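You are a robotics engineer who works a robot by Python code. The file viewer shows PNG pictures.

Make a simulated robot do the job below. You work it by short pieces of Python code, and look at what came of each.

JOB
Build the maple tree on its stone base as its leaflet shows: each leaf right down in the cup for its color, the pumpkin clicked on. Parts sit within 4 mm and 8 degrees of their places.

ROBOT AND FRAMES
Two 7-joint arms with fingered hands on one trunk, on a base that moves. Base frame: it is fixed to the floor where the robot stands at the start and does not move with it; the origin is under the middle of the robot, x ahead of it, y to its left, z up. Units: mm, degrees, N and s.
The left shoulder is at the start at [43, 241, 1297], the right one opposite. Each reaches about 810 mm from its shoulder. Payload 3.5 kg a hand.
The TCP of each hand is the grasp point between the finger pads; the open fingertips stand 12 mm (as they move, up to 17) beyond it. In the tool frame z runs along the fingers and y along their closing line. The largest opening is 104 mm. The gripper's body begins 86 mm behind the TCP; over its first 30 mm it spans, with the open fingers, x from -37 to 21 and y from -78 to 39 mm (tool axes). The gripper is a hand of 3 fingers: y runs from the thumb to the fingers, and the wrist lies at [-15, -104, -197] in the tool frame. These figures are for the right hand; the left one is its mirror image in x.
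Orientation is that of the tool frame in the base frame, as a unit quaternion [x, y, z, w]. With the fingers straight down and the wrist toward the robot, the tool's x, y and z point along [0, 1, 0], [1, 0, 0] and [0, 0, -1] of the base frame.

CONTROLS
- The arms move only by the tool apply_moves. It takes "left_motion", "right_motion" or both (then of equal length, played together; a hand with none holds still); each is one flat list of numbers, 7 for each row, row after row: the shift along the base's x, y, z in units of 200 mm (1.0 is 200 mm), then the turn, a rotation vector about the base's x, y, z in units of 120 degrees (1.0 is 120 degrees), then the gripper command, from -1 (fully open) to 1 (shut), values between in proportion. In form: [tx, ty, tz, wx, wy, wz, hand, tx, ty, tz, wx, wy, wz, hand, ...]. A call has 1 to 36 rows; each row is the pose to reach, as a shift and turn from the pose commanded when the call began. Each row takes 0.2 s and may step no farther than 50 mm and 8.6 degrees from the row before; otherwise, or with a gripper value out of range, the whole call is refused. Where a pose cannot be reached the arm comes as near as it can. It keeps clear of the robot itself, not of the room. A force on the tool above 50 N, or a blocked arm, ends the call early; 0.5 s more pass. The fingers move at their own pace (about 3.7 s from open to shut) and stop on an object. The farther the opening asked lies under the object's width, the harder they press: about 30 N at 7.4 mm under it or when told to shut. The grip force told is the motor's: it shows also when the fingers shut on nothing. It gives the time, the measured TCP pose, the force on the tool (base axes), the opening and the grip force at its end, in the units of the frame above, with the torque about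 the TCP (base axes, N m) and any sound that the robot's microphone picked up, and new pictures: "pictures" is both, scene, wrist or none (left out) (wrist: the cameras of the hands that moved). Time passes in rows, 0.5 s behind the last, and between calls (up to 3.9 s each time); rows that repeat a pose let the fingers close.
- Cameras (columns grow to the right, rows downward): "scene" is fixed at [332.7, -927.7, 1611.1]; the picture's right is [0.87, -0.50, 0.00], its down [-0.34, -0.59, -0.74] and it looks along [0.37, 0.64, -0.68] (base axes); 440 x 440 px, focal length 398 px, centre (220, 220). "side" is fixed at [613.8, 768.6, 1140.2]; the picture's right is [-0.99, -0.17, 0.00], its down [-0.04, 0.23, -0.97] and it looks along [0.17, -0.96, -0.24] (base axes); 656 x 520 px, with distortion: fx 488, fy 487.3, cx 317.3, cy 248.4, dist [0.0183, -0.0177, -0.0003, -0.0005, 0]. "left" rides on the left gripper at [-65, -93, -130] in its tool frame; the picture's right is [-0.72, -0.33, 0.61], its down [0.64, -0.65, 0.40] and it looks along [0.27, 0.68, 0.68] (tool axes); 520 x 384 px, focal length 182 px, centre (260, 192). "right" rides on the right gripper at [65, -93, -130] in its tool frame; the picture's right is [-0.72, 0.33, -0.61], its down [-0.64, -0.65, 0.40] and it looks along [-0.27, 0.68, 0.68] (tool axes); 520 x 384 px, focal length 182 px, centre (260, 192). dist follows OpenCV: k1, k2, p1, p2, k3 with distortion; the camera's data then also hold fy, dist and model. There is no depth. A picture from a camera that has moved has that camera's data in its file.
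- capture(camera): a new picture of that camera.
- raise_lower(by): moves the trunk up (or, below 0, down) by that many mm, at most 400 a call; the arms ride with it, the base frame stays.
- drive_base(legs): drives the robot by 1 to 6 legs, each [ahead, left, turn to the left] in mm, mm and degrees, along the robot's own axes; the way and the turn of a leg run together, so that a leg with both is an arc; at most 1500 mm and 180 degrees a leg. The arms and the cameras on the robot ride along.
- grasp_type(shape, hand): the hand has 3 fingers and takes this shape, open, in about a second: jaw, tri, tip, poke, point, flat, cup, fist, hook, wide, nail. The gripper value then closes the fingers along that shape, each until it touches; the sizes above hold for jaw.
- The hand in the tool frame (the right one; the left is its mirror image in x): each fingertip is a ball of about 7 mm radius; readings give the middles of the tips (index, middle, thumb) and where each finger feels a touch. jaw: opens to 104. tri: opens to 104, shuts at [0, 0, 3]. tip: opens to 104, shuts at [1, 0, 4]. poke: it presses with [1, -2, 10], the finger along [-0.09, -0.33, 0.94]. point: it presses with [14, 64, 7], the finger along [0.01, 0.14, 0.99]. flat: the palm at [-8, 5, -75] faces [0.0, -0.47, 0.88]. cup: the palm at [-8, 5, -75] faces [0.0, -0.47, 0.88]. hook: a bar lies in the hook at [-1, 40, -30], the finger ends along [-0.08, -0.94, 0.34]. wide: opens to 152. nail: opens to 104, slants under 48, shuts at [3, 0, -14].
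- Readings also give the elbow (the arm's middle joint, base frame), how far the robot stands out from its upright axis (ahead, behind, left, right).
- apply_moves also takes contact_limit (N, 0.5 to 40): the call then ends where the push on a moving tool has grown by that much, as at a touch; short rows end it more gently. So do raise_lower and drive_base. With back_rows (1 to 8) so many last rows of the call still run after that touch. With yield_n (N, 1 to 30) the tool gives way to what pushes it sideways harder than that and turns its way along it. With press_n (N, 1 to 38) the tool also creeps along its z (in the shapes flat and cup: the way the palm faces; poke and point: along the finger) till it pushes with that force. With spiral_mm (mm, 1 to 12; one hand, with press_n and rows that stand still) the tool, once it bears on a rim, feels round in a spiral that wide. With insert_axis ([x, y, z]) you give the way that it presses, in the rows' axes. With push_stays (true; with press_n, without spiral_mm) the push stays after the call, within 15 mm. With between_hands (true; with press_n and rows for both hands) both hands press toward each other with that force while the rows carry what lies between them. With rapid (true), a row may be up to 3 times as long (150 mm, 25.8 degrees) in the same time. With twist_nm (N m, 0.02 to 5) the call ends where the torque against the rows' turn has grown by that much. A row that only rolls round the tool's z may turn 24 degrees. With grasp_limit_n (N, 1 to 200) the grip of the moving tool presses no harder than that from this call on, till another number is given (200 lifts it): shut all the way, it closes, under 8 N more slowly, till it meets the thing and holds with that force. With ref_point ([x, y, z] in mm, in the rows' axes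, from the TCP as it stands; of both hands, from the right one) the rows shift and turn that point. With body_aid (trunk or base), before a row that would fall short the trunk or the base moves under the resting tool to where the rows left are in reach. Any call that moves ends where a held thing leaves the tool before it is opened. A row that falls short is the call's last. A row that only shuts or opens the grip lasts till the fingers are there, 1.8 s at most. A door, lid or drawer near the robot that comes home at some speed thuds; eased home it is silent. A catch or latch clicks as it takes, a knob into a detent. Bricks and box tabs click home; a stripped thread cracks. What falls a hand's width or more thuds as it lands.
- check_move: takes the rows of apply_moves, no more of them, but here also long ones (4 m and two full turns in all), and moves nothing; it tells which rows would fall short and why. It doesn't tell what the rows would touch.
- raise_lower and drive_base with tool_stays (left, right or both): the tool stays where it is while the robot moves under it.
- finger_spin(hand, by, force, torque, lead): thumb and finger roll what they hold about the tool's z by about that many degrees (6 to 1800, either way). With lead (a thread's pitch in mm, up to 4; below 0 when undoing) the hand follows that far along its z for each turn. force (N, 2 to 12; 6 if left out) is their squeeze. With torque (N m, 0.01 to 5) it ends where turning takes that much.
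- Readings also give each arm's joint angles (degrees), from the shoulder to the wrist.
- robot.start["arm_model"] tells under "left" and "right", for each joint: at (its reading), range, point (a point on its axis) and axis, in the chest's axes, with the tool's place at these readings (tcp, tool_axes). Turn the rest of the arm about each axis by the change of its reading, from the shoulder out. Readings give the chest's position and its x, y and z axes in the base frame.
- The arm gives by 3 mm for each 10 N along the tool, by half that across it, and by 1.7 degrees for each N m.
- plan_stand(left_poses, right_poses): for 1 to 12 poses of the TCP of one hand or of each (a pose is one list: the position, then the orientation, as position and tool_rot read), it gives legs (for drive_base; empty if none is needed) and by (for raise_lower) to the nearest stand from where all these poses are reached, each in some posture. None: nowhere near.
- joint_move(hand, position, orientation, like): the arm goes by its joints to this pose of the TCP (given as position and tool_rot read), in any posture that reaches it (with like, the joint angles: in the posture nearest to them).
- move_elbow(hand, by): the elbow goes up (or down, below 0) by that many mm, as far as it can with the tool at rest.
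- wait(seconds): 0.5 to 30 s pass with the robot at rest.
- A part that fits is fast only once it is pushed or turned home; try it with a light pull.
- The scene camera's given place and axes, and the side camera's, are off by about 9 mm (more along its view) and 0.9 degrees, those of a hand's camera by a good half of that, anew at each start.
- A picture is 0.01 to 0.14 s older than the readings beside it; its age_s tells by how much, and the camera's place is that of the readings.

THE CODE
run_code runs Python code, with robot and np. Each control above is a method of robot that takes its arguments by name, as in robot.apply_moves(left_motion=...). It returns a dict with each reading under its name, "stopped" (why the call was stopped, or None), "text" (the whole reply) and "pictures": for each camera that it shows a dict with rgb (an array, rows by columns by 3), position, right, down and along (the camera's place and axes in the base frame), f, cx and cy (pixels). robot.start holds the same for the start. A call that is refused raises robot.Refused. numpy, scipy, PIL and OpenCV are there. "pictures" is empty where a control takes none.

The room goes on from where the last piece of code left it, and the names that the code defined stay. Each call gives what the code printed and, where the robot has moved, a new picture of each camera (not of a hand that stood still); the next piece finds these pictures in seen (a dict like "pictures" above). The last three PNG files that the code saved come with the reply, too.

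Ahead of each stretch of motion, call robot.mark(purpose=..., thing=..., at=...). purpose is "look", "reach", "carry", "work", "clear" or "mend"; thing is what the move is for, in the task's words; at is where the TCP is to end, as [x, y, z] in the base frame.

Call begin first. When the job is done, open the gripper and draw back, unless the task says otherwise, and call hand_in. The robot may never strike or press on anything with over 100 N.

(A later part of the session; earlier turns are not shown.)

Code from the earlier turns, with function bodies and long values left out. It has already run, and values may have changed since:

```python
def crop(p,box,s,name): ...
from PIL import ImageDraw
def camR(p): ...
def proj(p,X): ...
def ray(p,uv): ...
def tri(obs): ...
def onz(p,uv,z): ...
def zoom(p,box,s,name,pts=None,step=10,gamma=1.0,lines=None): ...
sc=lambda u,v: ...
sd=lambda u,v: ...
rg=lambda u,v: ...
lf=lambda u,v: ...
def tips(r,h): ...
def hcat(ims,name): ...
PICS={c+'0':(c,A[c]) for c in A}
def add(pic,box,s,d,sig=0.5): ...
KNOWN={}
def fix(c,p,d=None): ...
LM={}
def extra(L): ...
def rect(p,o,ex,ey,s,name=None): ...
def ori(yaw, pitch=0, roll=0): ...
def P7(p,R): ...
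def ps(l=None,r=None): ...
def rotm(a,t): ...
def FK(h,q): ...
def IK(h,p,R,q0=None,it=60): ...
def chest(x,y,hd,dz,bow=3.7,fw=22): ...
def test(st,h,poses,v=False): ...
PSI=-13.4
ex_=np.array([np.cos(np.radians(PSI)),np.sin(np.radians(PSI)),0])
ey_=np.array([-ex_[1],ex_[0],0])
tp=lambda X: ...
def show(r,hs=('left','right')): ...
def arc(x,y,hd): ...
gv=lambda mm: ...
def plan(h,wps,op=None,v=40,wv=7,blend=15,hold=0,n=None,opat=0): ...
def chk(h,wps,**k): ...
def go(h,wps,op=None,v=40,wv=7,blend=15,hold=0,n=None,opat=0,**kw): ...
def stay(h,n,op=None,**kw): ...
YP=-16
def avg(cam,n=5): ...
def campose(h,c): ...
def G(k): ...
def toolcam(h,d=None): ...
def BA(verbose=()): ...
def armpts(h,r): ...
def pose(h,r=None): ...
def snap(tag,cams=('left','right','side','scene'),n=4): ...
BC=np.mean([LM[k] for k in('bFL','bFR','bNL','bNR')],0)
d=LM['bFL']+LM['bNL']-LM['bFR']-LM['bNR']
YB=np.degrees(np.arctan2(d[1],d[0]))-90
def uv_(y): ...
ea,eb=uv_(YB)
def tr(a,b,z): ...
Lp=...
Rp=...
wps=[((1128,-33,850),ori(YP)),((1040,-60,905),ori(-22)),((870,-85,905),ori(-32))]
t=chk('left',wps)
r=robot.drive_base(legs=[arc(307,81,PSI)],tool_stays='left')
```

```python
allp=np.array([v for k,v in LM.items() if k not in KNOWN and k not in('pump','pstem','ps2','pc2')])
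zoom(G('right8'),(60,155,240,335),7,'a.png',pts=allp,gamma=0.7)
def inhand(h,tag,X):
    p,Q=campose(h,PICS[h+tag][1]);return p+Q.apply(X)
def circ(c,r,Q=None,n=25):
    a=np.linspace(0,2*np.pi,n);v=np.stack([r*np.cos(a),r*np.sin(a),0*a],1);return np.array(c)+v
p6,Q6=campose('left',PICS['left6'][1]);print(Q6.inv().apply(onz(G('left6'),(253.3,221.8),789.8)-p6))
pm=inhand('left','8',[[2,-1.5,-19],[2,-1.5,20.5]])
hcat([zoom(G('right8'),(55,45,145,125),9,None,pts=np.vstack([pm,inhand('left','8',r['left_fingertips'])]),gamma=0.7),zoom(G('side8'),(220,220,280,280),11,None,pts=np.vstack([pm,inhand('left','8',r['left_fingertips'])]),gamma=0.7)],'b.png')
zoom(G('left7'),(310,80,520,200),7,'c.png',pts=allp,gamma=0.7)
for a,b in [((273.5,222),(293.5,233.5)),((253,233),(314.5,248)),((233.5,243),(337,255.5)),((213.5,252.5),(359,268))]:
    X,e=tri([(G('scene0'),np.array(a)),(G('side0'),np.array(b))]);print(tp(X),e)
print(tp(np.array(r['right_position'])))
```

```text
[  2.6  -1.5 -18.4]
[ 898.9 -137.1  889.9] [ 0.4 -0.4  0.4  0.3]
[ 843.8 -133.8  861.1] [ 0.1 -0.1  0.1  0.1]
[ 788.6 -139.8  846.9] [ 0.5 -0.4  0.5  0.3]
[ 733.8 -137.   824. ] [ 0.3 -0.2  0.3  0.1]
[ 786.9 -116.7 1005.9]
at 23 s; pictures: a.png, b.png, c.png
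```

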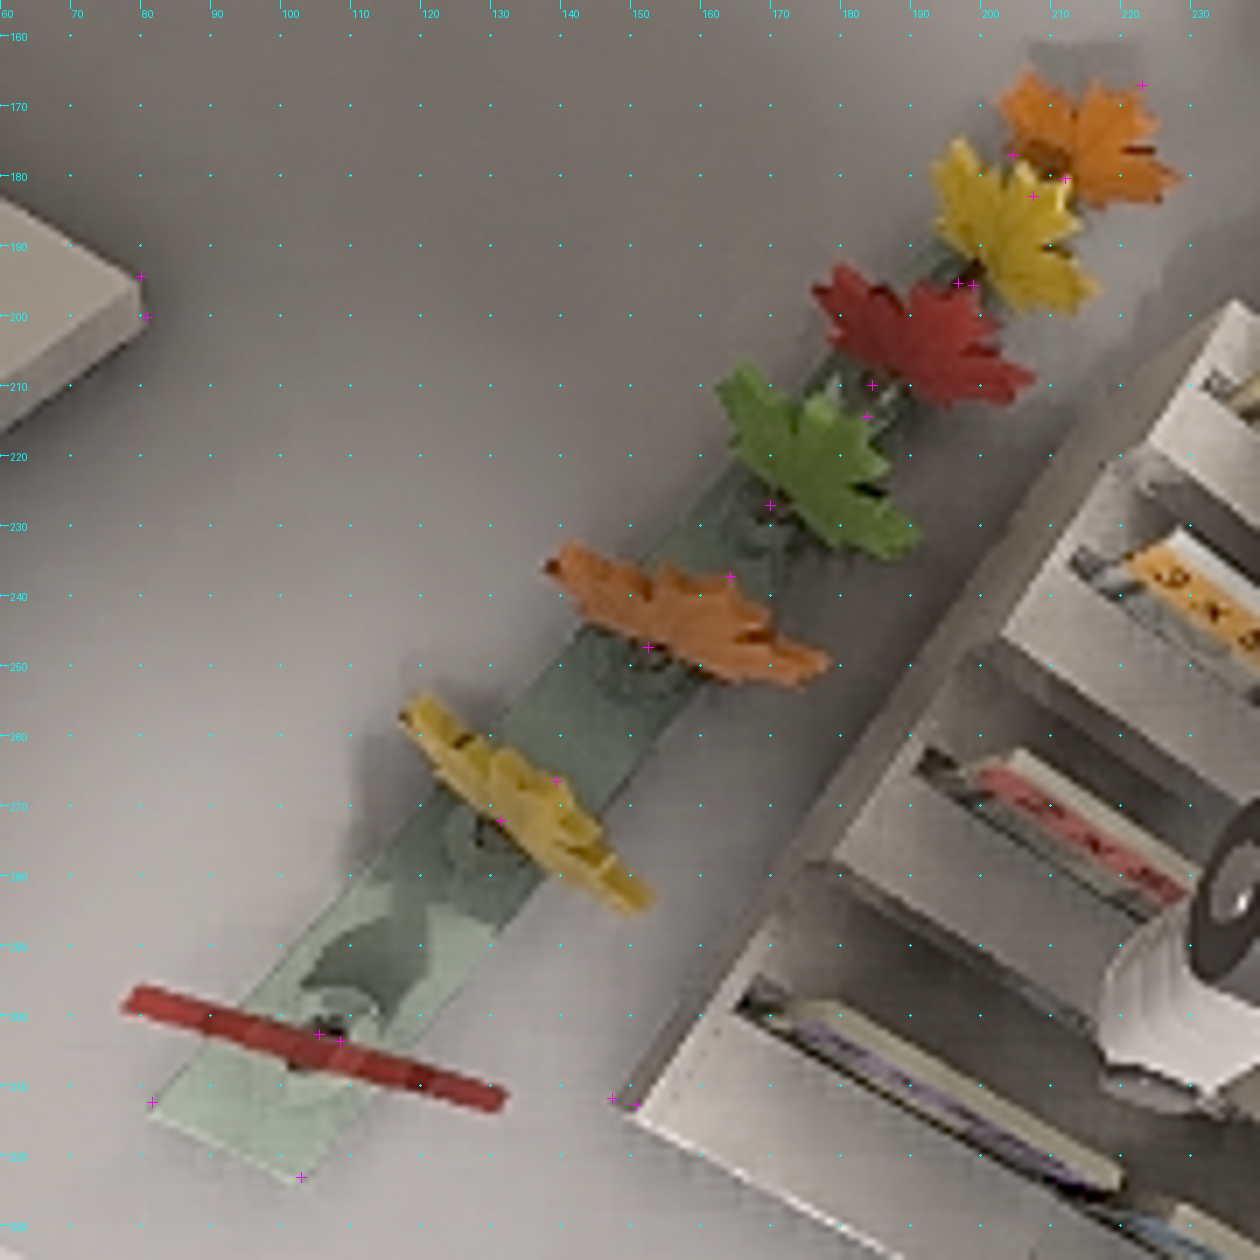

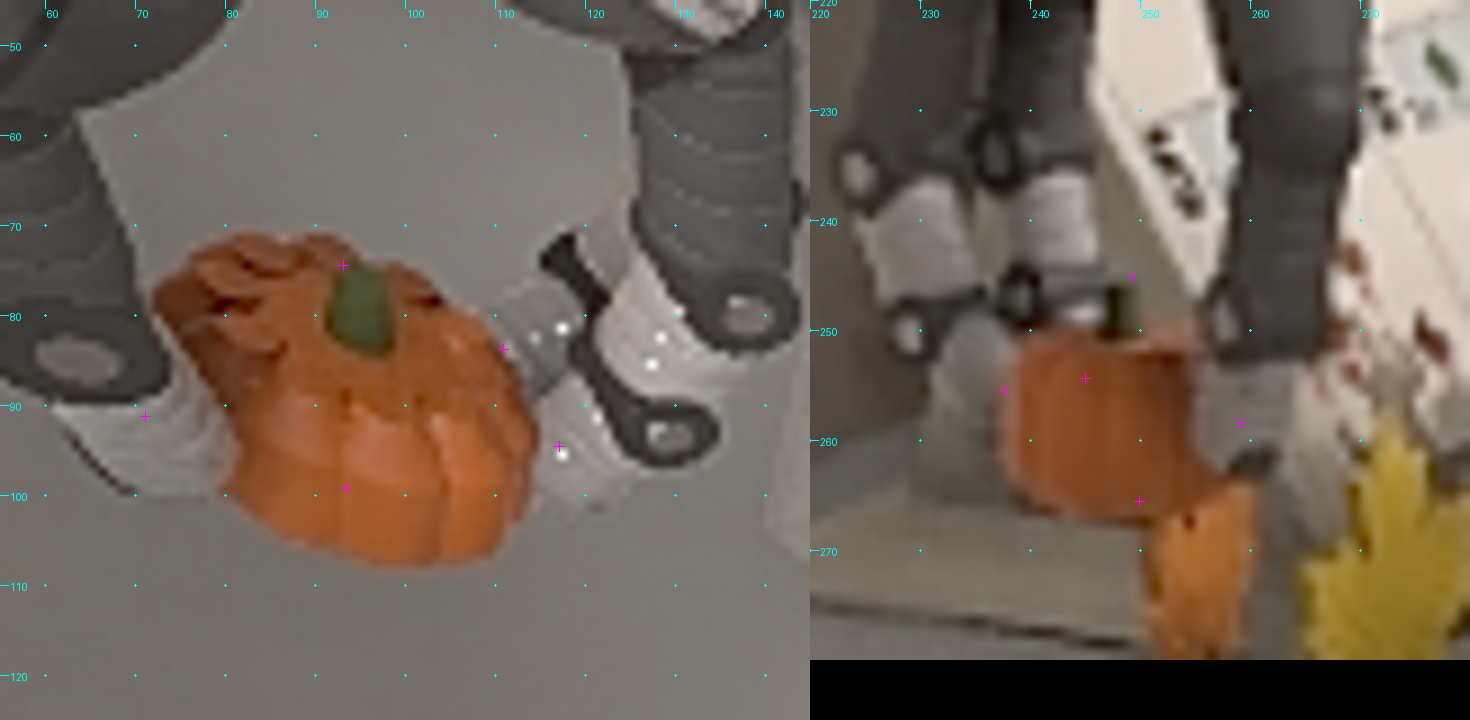

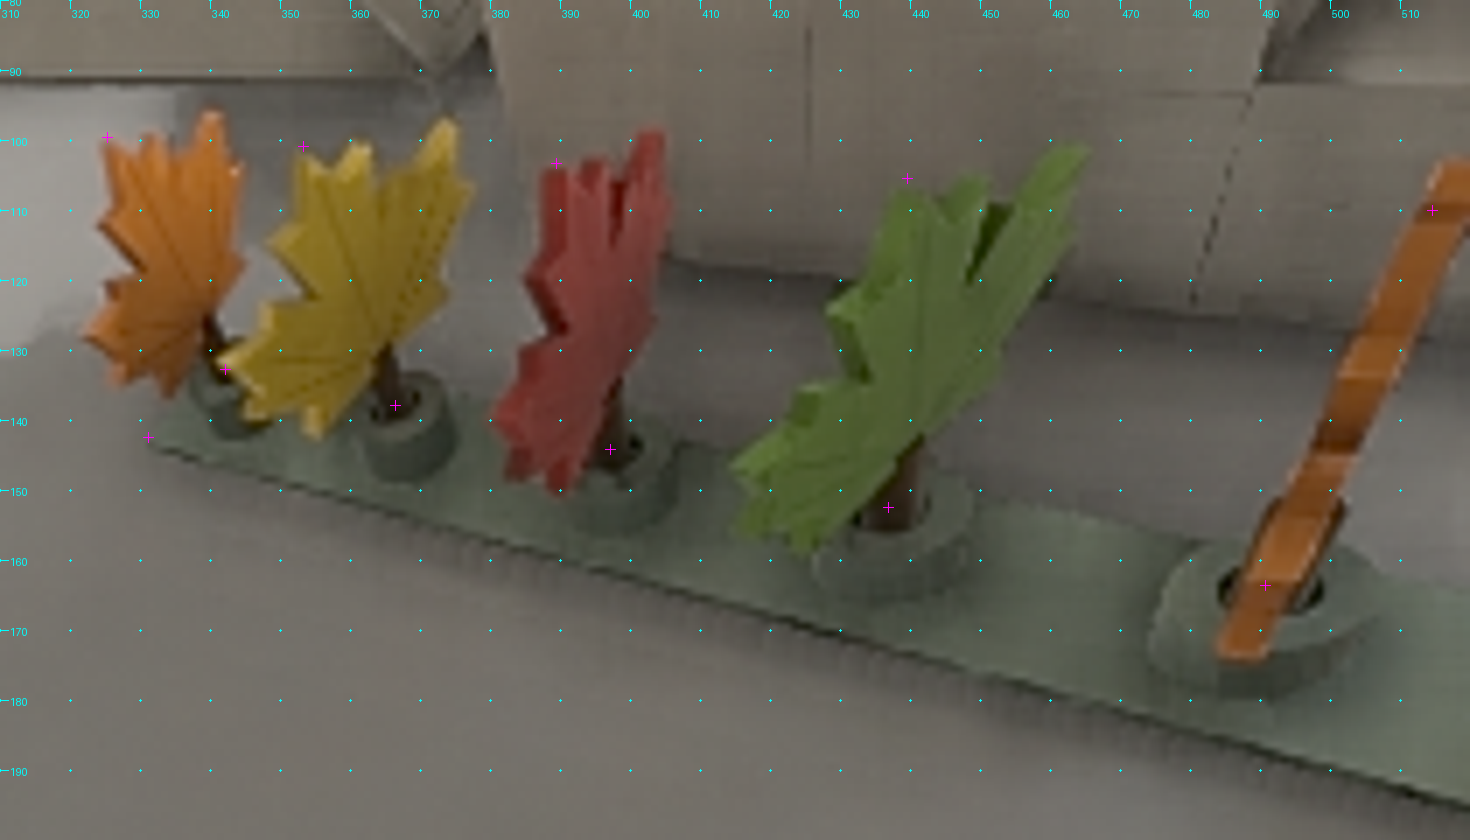

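```python
add('right8',(60,155),7,dict(bFR=(140,279),bFRb=(147,321),rNL=(147,1110),rNR=(302,1184),mNL=(634,1112),mNLb=(612,1102),t1=(318,1048),t3=(729,578),t5=(959,284),t7=(1142,86)),0.6)
add('left7',(310,80),7,dict(t7=(108,140),t6=(303,150),t5=(555,165),t4=(906,181),c3=(1270,590),c4=(888,510),c6=(393,404),rFL=(146,441)),0.6)
robot.mark(purpose='carry',thing='pumpkin',at=[693,-70,800])
r=robot.raise_lower(by=-80);show(r)
PIN=np.array([2.0,-1.3,20.5]);YQ=-32
tg=LM['pegtop']+[0,0,9]-ori(YQ).apply(PIN);print(tg)
if r['stopped'] is None:
    r=go('left',[((760,-76,830),ori(YQ)),(tg,None)],blend=25)
snap('9')
def pview(tag):
    pm=np.vstack([inhand('left',tag,[[2.6,-1.5,-18.4],PIN]),LM['pegtop'],LM['pegbot']]+[LM[k] for k in('bFL','bFR','bNL','bNR','sFL','sFR','sNL','sNR')])
    hcat([zoom(G('side'+tag),(310,280,375,345),11,None,pts=pm,gamma=0.7,step=5),zoom(G('scene'+tag),(160,185,205,230),16,None,pts=pm,gamma=0.7,step=5)],'a.png')
    zoom(G('left'+tag),(150,120,420,384),4.5,'b.png',pts=pm,gamma=0.6)
    zoom(G('right'+tag),(0,100,200,384),4.5,'c.png',pts=np.vstack([pm,allp]),gamma=0.6)
pview('9')
```

```text
t 24.6 stopped: None | base [307.2, 82.2, -12.9] chest [347.8, 72.7, 1218.7]
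left [872.0, -83.7, 823.6] ypr [-31.7  -0.1  -0.2] F [0.2, -0.3, -0.1] M [-0.02, -0.03, -0.03] open 29.2 grip 24.7 
  tips [[-7.0, 19.9, 4.0], [10.6, 22.8, 3.4], [-0.9, -24.6, 3.1]] q [44.7, -11.2, -32.6, 62.3, 1.6, -64.3, 17.4] elbow [597.7, 186.8, 998.9]
right [738.4, -294.2, 926.6] ypr [-13.   -0.2   0. ] F [0.1, 0.5, -0.6] M [0.03, -0.03, -0.04] open 103.7 grip 0.0 
  tips [[6.2, 57.5, 3.4], [-11.5, 58.8, 4.1], [-0.2, -58.6, 1.8]] q [29.0, 34.3, -16.6, 116.7, 26.6, -90.1, 27.6] elbow [396.9, -355.0, 994.8]
   left_touch : [[-5.0, 16.9, 4.3], [10.2, 18.2, 4.7], [-0.1, -19.8, 2.9]]
[693.3 -72.7 818.5]
t 26.4 stopped: None | base [307.2, 82.2, -12.9] chest [349.5, 71.3, 1217.8]
left [693.2, -73.8, 816.8] ypr [-32.2   0.1   0.1] F [0.4, 0.4, -0.8] M [-0.01, -0.01, 0.0] open 29.0 grip 25.0 
  tips [[-5.8, 21.4, 4.2], [11.6, 23.0, 2.9], [-0.7, -26.0, 3.8]] q [28.6, 0.8, -58.1, 100.5, -4.7, -83.0, 41.2] elbow [540.9, 252.5, 940.8]
   left_touch : [[-4.0, 16.7, 4.5], [10.6, 18.1, 3.2], [-0.5, -19.5, 2.4]]
   left joints allow a turn about the tool's z of : [150.0, -20.0]
left settled [694.6 -72.7 818.3] [-32.2   0.2   0.1] spread [0. 0. 0.]
right settled [ 738.  -295.5  925.7] [-12.9   0.1  -0.1] spread [0. 0. 0.]
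at 26 s; pictures: scene, right, left, side, a.png, b.png, c.png
```

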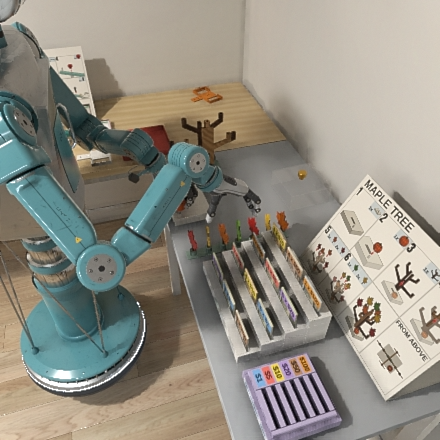

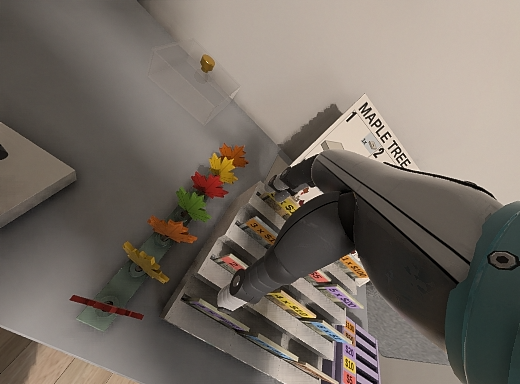

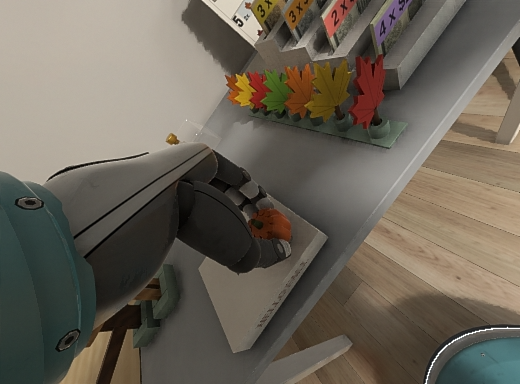

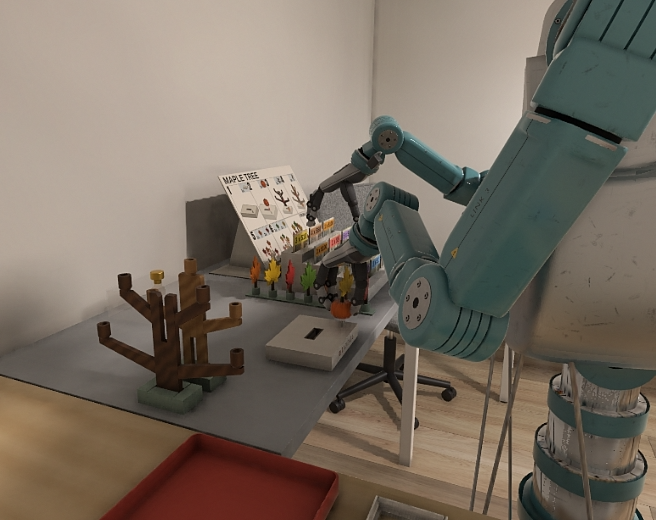

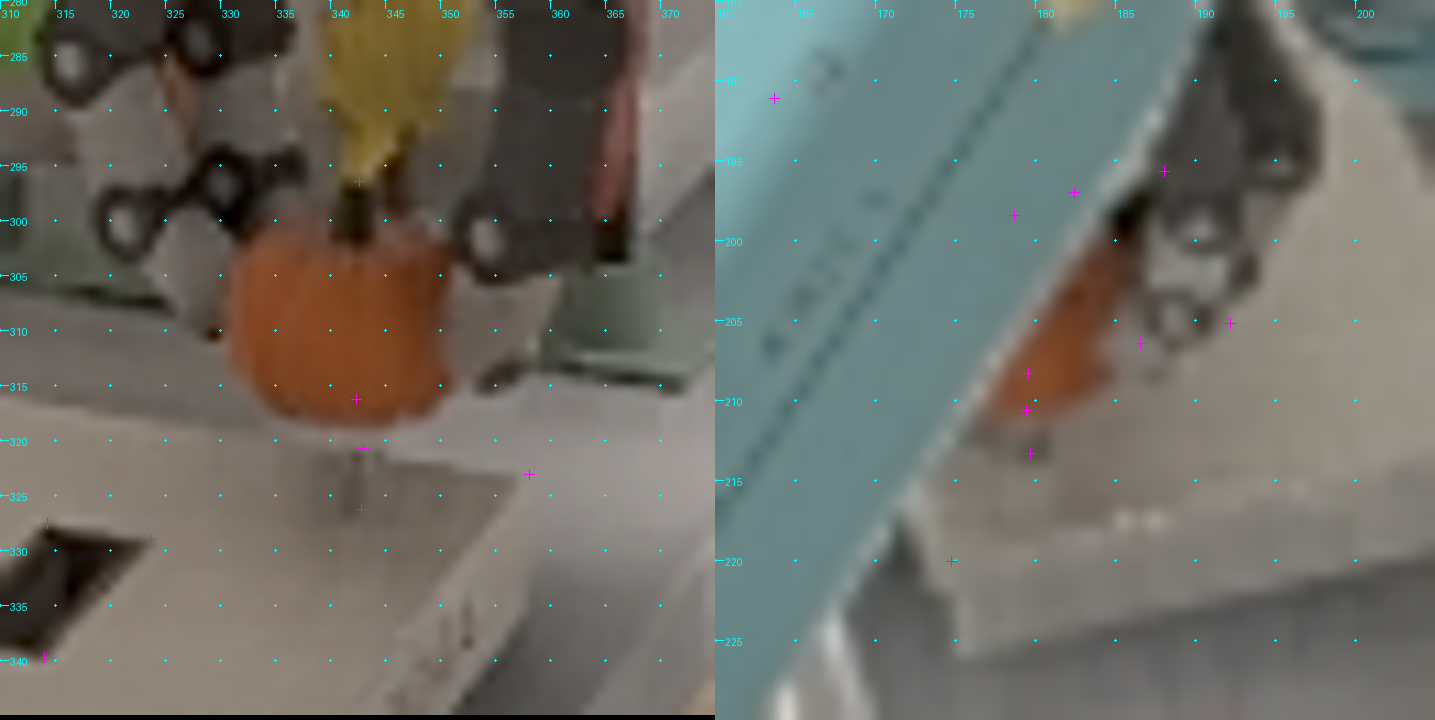

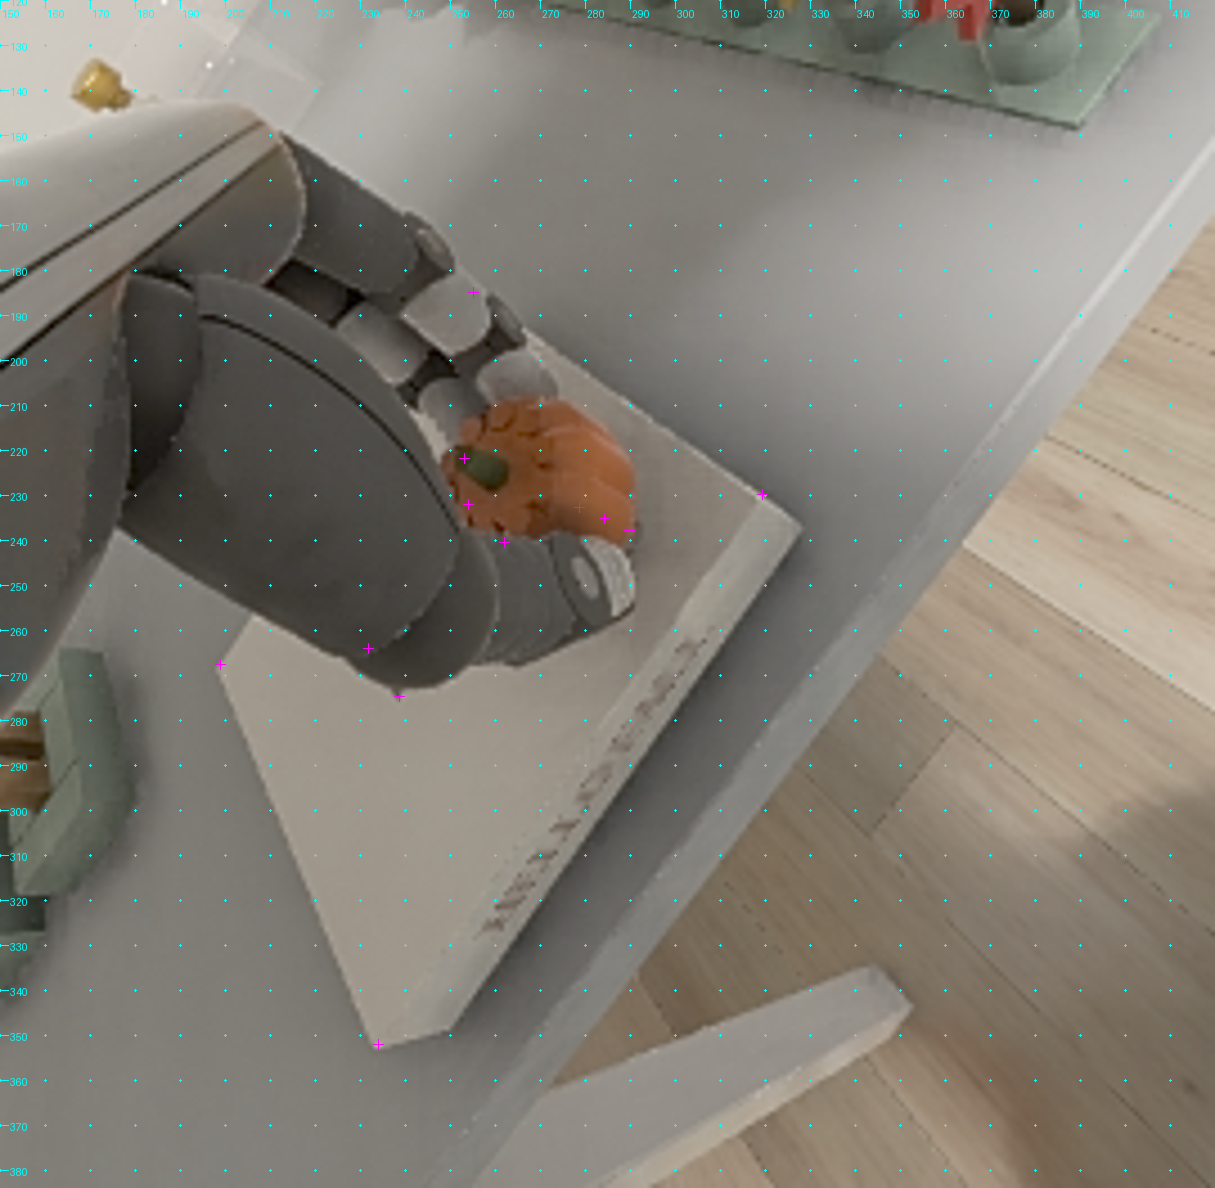

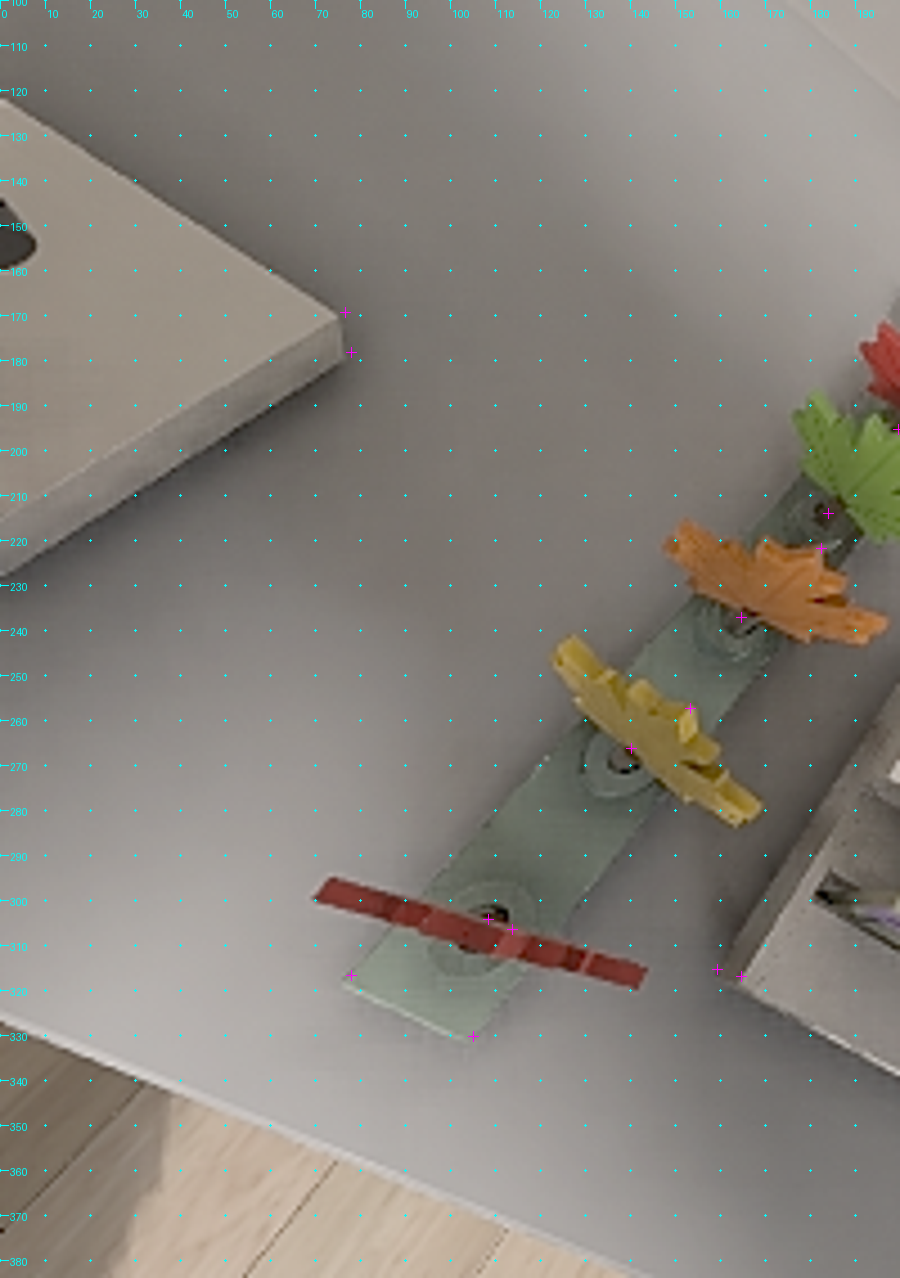

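```python
add('left9',(150,120),4.5,dict(bNR=(761,497),bNRb=(803,527),bFL=(216,668),bNL=(374,1050),bNLb=(452,1030),rNL=(1079,125)),0.6)
add('right9',(0,100),4.5,dict(bFR=(339,316),bFRb=(343,361),rNL=(341,984),rNR=(468,1042),mNL=(738,985),mNLb=(715,975)),0.6)
def rel(h,d,**kw):
    p,Q=pose(h);return go(h,[(p+np.array(d,float),Q)],**kw)
robot.mark(purpose='work',thing='pumpkin',at=[693,-73,798])
r=rel('left',[-0.9,0,-7],v=8)
r=stay('left',10,press_n=20,spiral_mm=3)
print(r['text'][-300:])
snap('10',('left','side','scene'))
zoom(G('side10'),(310,280,375,345),14,'a.png',pts=np.array([LM['pegtop'],LM['pegbot'],LM['bNR']]),gamma=0.7,step=5)
```

```text
t 27.1 stopped: None | base [307.2, 82.2, -12.9] chest [349.5, 71.3, 1217.8]
left [692.1, -73.5, 810.9] ypr [-32.2   0.1   0.1] F [0.2, -0.3, 0.9] M [0.0, -0.03, 0.04] open 29.0 grip 25.2 
  tips [[-5.8, 21.4, 4.2], [11.6, 23.0, 2.9], [-0.7, -26.0, 3.8]] q [28.1, 1.0, -58.4, 99.9, -5.1, -82.0, 41.5] elbow [543.4, 255.1, 941.4]
   left_touch : [[-4.6, 17.4, 4.5], [10.4, 18.4, 2.2], [-0.2, -19.8, 3.0]]
   left joints allow a turn about the tool's z of : [150.0, -20.0]
t 32.4 stopped: stopped in row 10 (left hand): it sank and bears again, or is held from two sides; the commanded pose is now the measured one | base [307.2, 82.2, -12.9] chest [349.0, 71.7, 1217.6]
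left [690.3, -77.3, 797.7] ypr [-32.4  -0.5  -0.4] F [-2.7, 2.1, 2.1] M [-0.03, -0.02, 0.0] open 28.8 grip 25.6 
  tips [[-5.1, 19.1, 3.5], [10.5, 21.3, 3.5], [0.8, -25.8, 2.8]] q [26.9, 0.9, -58.6, 97.7, -6.5, -78.5, 41.9] elbow [530.2, 258.6, 936.7]
   left_mean force : [-0.89, 0.7, 5.22]
   left_touch : [[-2.3, 15.8, 3.5], [9.3, 16.9, 2.5], [1.6, -22.3, 2.7]]
   right_mean force : [-0.02, -0.01, -0.07]
   left joints allow a turn about the tool's z of : [140.0, -20.0]
   the left tool went since the first touch : [-1.8, -3.7, -12.4]
   heard : snap
   stopped in row 10 (left hand) : it sank and bears again, or is held from two sides; the commanded pose is now the measured one
: [581.0, 240.0, 305.0, 477.0]
chest position: [349.0, 71.7, 1217.6]
chest axes: [[0.9676, -0.2236, -0.117], [0.2251, 0.9743, -0.0002], [0.1141, -0.0261, 0.9931]]
heard: snap
stopped in row 10 (left hand): it sank and bears again, or is held from two sides; the commanded pose is now the measured one
left settled [692.1 -76.  797.6] [-32.4  -0.5  -0.3] spread [0. 0. 0.]
at 32 s; pictures: scene, left, side, a.png
```

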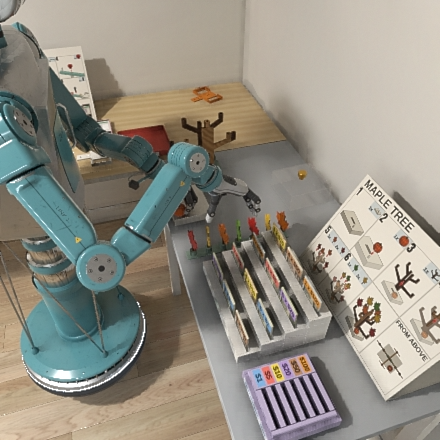

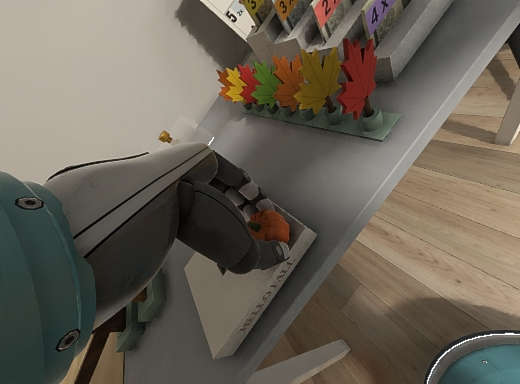

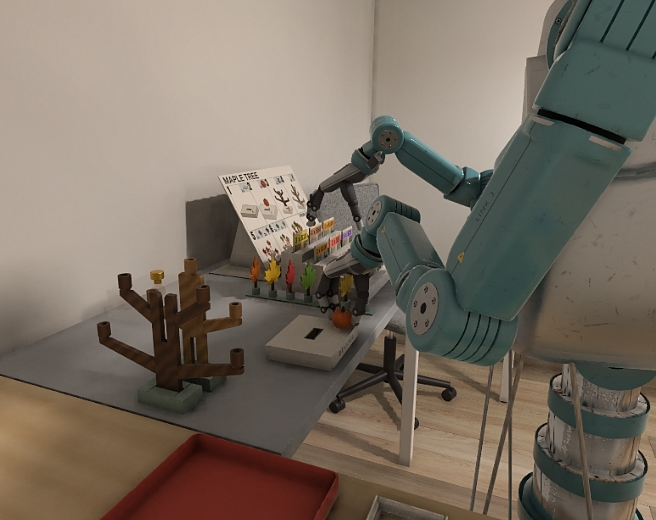

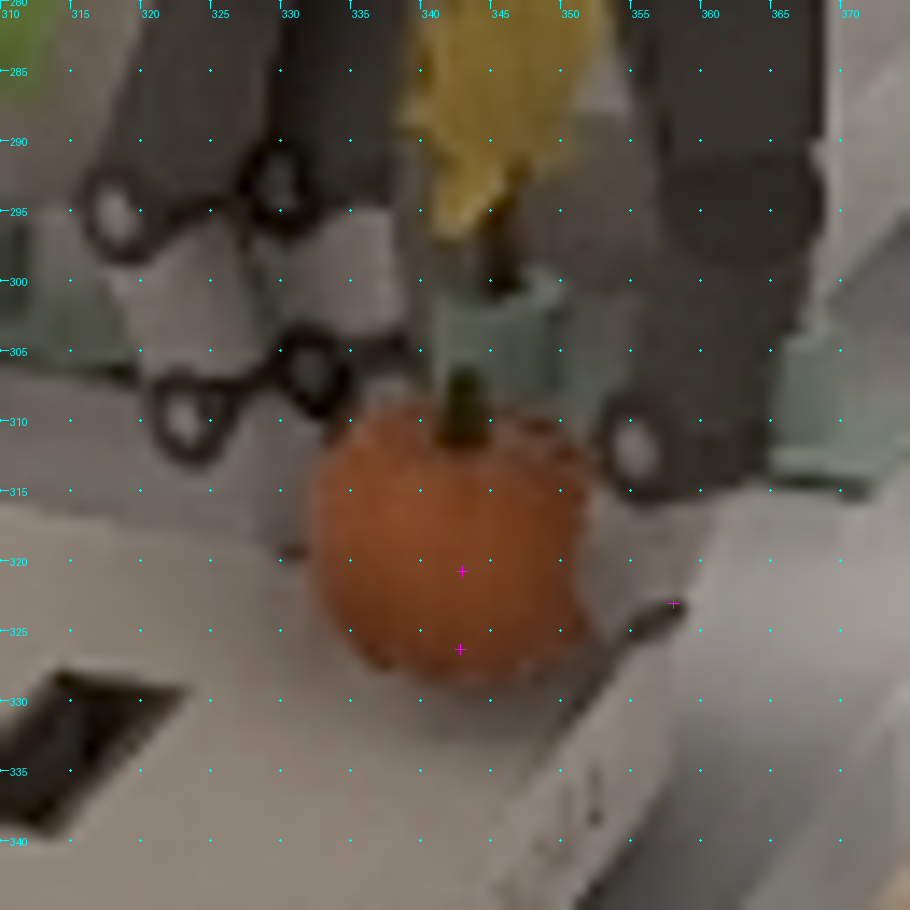

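```python
robot.mark(purpose='work',thing='pumpkin',at=[691,-76,800])
r=rel('left',[0,0.8,2.2],v=1.5,hold=3)
```

```text
t 33.9 stopped: None | base [307.2, 82.2, -12.9] chest [349.5, 71.3, 1217.7]
left [691.8, -76.7, 798.1] ypr [-32.3  -0.7  -0.4] F [-0.3, -1.1, -1.8] M [-0.02, -0.04, 0.01] open 28.9 grip 25.0 
  tips [[-5.1, 19.1, 3.5], [10.6, 21.8, 3.7], [0.8, -25.8, 2.8]] q [26.8, 1.0, -58.6, 98.0, -6.5, -78.7, 41.9] elbow [532.7, 256.2, 937.7]
   left_mean force : [-0.33, -0.08, -1.93]
   left_touch : [[-4.1, 16.4, 4.5], [10.4, 17.5, 4.0], [1.7, -20.6, 3.4]]
   right_mean force : [0.13, -0.01, -0.22]
   left joints allow a turn about the tool's z of : [140.0, -20.0]
at 34 s; pictures: scene, side
```

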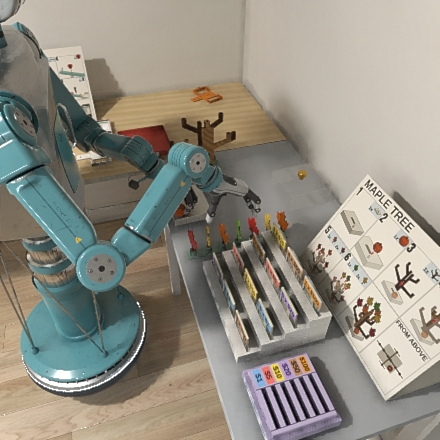

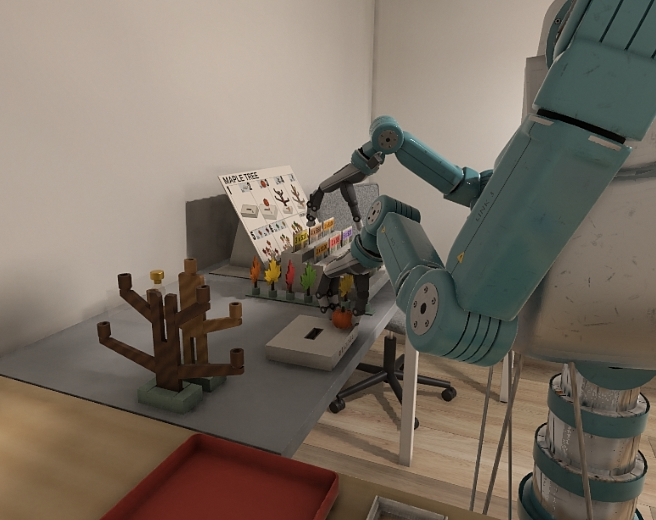

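```python
BA(['DupF','DupN','DloF','DloN','Ltop','LcupF','LcupN','sFL','sFR','sNL','sNR'])
DC=np.mean([LM[k] for k in('DupF','DupN','DloF','DloN')],0);d=LM['DloF']-LM['DloN'];YD=np.degrees(np.arctan2(d[1],d[0]))
LC=np.mean([LM[k] for k in('Ltop','LcupF','LcupN')],0);d=LM['LcupF']-LM['LcupN'];YL=np.degrees(np.arctan2(d[1],d[0]));print(DC,YD,LC,YL)
def rectg(p,c,e,s0,s1,z0,z1,sc_,gamma=0.6,step=10,up=np.array([0,0,1.])):
    q=dict(p);q['rgb']=(255*(p['rgb']/255.)**gamma).astype(np.uint8)
    o=np.array(c,float)-up*(np.array(c)@up)+e*s0+up*z1
    im=rect(q,o,e*(s1-s0),-up*(z1-z0),sc_);d=ImageDraw.Draw(im)
    for s in range(-(-s0//step)*step,s1,step):
        d.text(((s-s0)*sc_,0),str(s),fill=(0,255,255))
        for z in range(-(-z0//step)*step,z1,step):
            x,y=(s-s0)*sc_,(z1-z)*sc_;d.ellipse([x-1,y-1,x+1,y+1],fill=(0,255,255))
    for z in range(-(-z0//step)*step,z1,step): d.text((0,(z1-z)*sc_-5),str(z),fill=(0,255,255))
    return im
eD,nD=uv_(YD);eL,nL=uv_(YL)
hcat([rectg(G('side0'),DC+5*nD,eD,-80,50,750,960,5.5),rectg(G('side0'),LC+5*nL,eL,-90,40,750,960,5.5)],'a.png')
hcat([rectg(G('scene0'),LC-5*nL,eL,-50,50,750,960,5.5),rectg(G('right0'),LC-5*nL,eL,-50,50,750,960,5.5)],'b.png')
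```

```text
scene [1.16, 7.19, 6.64, -0.15, 0.34, 0.39] [3.49, 3.91, 3.27, 0.18, 0.16, 0.14]
side [6.79, 2.32, -4.41, -0.31, 0.6, -0.18] [2.63, 2.04, 1.47, 0.13, 0.14, 0.08]
left [-1.56, 1.92, -0.08, -0.46, -1.01, -0.34] [0.84, 0.78, 1.03, 0.12, 0.13, 0.12]
right [-0.78, -5.12, -0.37, -0.63, -0.2, -0.04] [1.35, 1.25, 1.27, 0.14, 0.19, 0.14]
  out right8 t1 [1.8 0.1]
  out right8 t5 [1.5 0.3]
DupF [979.5 163.8 934.1] [1.4 1.5 1. ]
DupN [851.  195.  934.1] [1.3 1.2 1. ]
DloF [1027.3  152.8  852.5] [1.3 1.2 1. ]
DloN [803.7 206.  852.4] [1.2 1.2 1. ]
Ltop [900.4 118.6 948.1] [1.3 1.5 1.1]
LcupF [973.5 100.8 890. ] [1.3 1.2 1. ]
LcupN [827.9 136.3 890. ] [1.2 1.1 1. ]
sFL [754.8  -6.5 778.2] [1.  1.  0.9]
sFR [744.5 -55.4 778.1] [1.  1.  0.9]
sNL [736.2  -3.  778.2] [1.  1.  0.9]
sNR [726.4 -51.8 778.1] [1.  1.  0.9]
[915.4 179.4 893.3] -13.375215295054339 [900.6 118.6 909.3] -13.677868491413776
at 34 s; pictures: a.png, b.png
```

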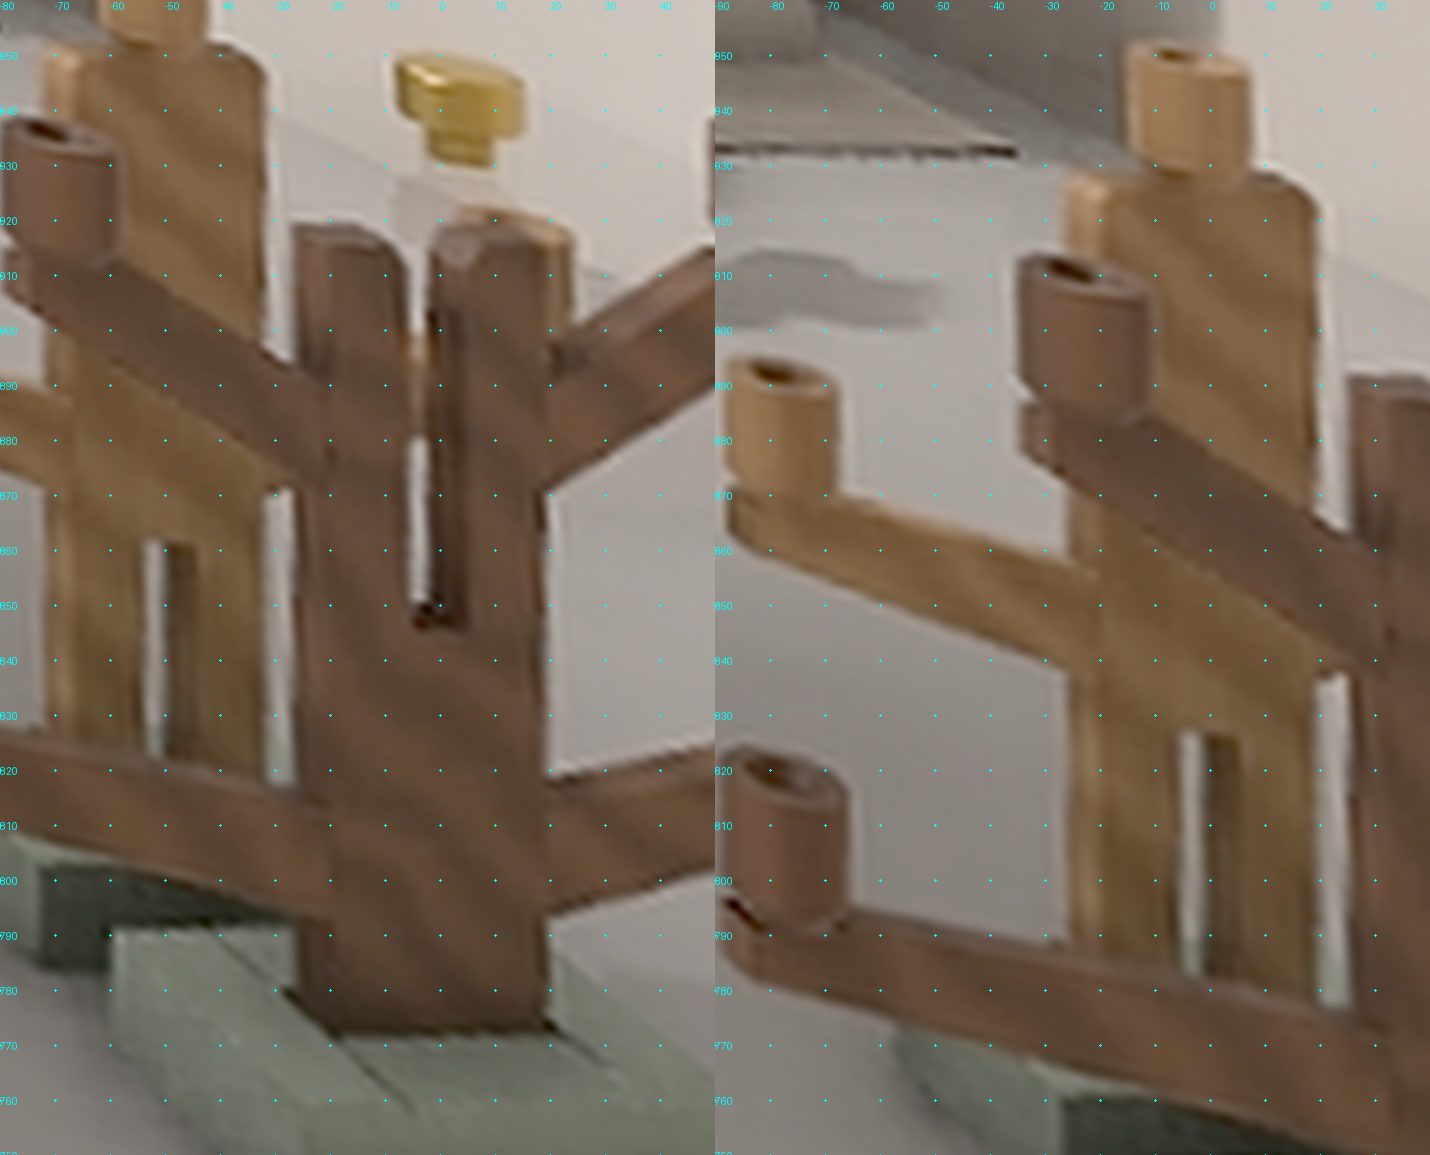

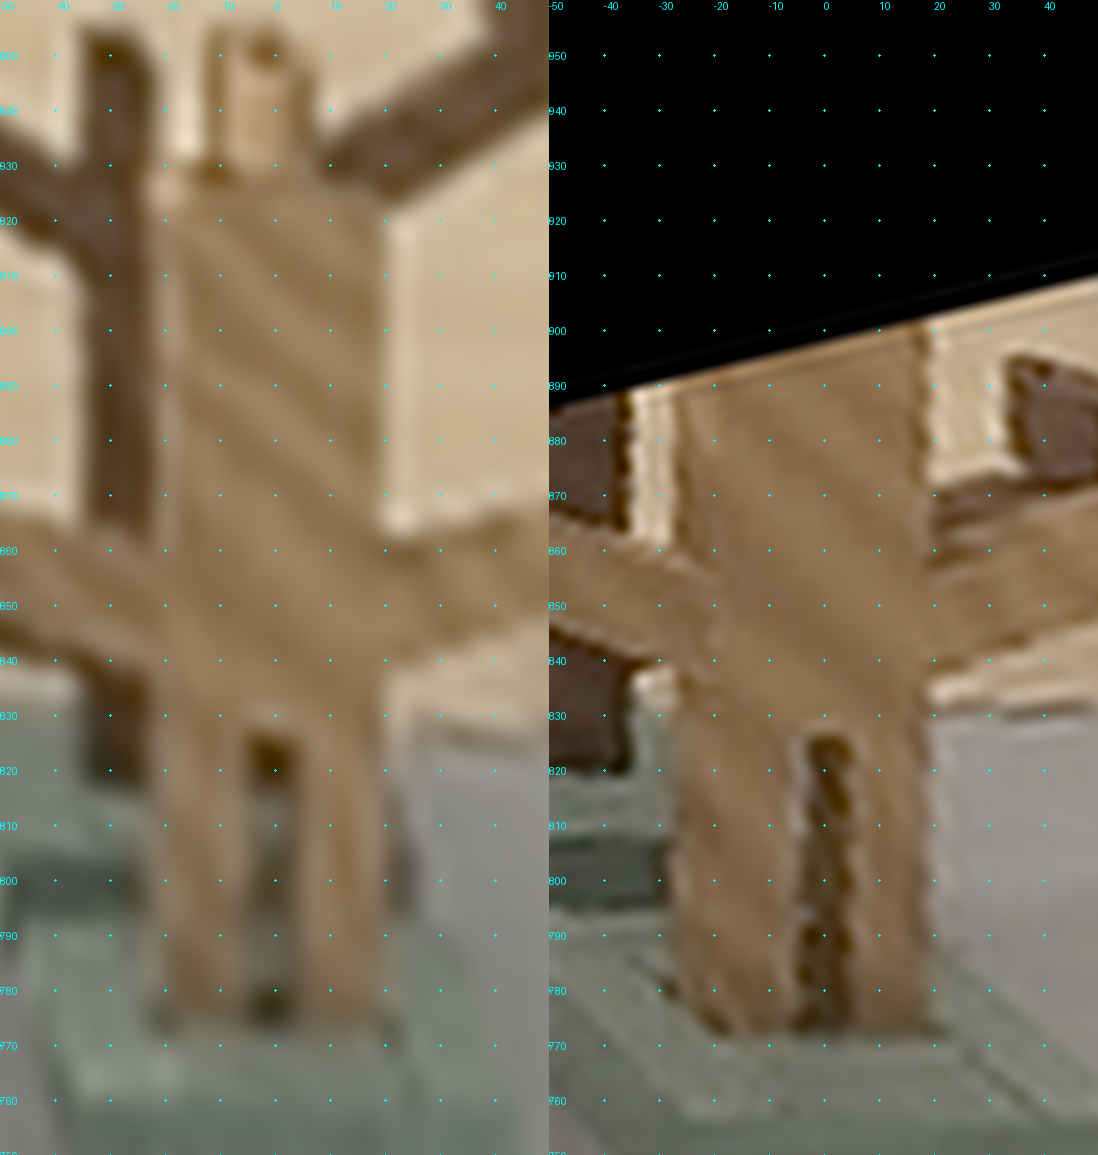

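```python
def intool(h,tag,cam):
    p,Q=campose(h,G(h+tag) if False else PICS[h+tag][1]);c=dict(G(cam+tag));Qi=Q.inv()
    c['position']=Qi.apply(c['position']-p)
    for k in('right','down','along'):c[k]=Qi.apply(c[k])
    return c
s6=lambda u,v:np.array([80+(u-700)/10,280+v/10]);s9=lambda u,v:np.array([310+u/11,280+v/11]);s8=lambda u,v:np.array([220+(u-810)/11,220+v/11])
r8=lambda u,v:np.array([55+u/9,45+v/9]);l6=lambda u,v:np.array([220+u/7,160+v/7]);c9=lambda u,v:np.array([160+(u-715)/16,185+v/16])
def onx(c,uv,x): d=ray(c,uv);return c['position']+d*(x-c['position'][0])/d[0]
for n,a,b,c in [('mPIP',(765,246),(72,62),(858,176)),('mDIP',(830,388),(128,226),(910,334)),('iPIP',(900,216),(200,35),(993,152)),('tIP',(1135,374),(484,242),(1222,322))]:
    print(n,tri([(intool('left','6','side'),s6(*a)),(intool('left','9','side'),s9(*b))])[0],[onx(intool('left','9','side'),s9(*b),x) for x in(3,9,20,27)])
print('iPIP-',tri([(intool('left','8','right'),r8(745,315)),(toolcam('left'),l6(183,88)),(intool('left','9','scene'),c9(1205,228))]))
print('iDIP-',tri([(intool('left','8','right'),r8(668,434)),(toolcam('left'),l6(304,207)),(intool('left','9','scene'),c9(1180,318))]))
print('tIP-',tri([(intool('left','8','right'),r8(78,360)),(toolcam('left'),l6(416,628))]))
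c=intool('left','0','side')
for n,uv in [('mPIP',(758,210)),('mDIP',(736,352)),('iPIP',(830,222)),('tIP',(1338,328)),('mPIPout',(702,210))]: print(n,[onx(c,(400+uv[0]/6,150+uv[1]/6),x) for x in (3,9,20,27)])
```

```text
mPIP [ 20.6  46.4 -33.7] [array([  3. ,  62. , -25.6]), array([  9. ,  56.7, -28.2]), array([ 20. ,  46.9, -33. ]), array([ 27. ,  40.8, -36.1])]
mDIP [19.2 34.9 -6.5] [array([ 3. , 48.8,  1.4]), array([ 9. , 43.7, -1.5]), array([20. , 34.2, -6.8]), array([ 27. ,  28.1, -10.1])]
iPIP [ -3.7  38.6 -33.7] [array([  3. ,  33. , -36.8]), array([  9. ,  28. , -39.3]), array([ 20. ,  18.7, -44. ]), array([ 27. ,  12.9, -46.9])]
tIP [  4.  -28.8 -15.1] [array([  3. , -28. , -14.6]), array([  9. , -32.5, -17.3]), array([ 20. , -40.7, -22.3]), array([ 27. , -46. , -25.5])]
iPIP- (array([-17.1,  36.9, -32.8]), array([ 0. , -0.2,  0.2, -0. ,  0.1,  0.1]))
iDIP- (array([-15.2,  30.4,  -8.3]), array([-0.1, -0. , -0.1, -0. , -0.1,  0.3]))
tIP- (array([ -6.3, -32.5, -11.6]), array([-0.5,  0.6, -0.4, -0.3]))
mPIP [array([  3. ,  59.6, -40.1]), array([  9. ,  61.1, -40.7]), array([ 20. ,  63.8, -41.9]), array([ 27. ,  65.6, -42.6])]
mDIP [array([  3. ,  60.9, -10.6]), array([  9. ,  62.4, -11.5]), array([ 20. ,  65.1, -13.2]), array([ 27. ,  66.8, -14.2])]
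iPIP [array([  3. ,  45.5, -37.9]), array([  9. ,  47.1, -38.6]), array([ 20. ,  50.1, -39.8]), array([ 27. ,  51.9, -40.6])]
tIP [array([  3. , -52.9, -18.8]), array([  9. , -50.3, -19.7]), array([ 20. , -45.7, -21.2]), array([ 27. , -42.7, -22.2])]
mPIPout [array([  3. ,  70.5, -39.8]), array([  9. ,  71.9, -40.5]), array([ 20. ,  74.4, -41.7]), array([ 27. ,  76.1, -42.4])]
at 34 s; pictures: none, as the robot has not moved
```

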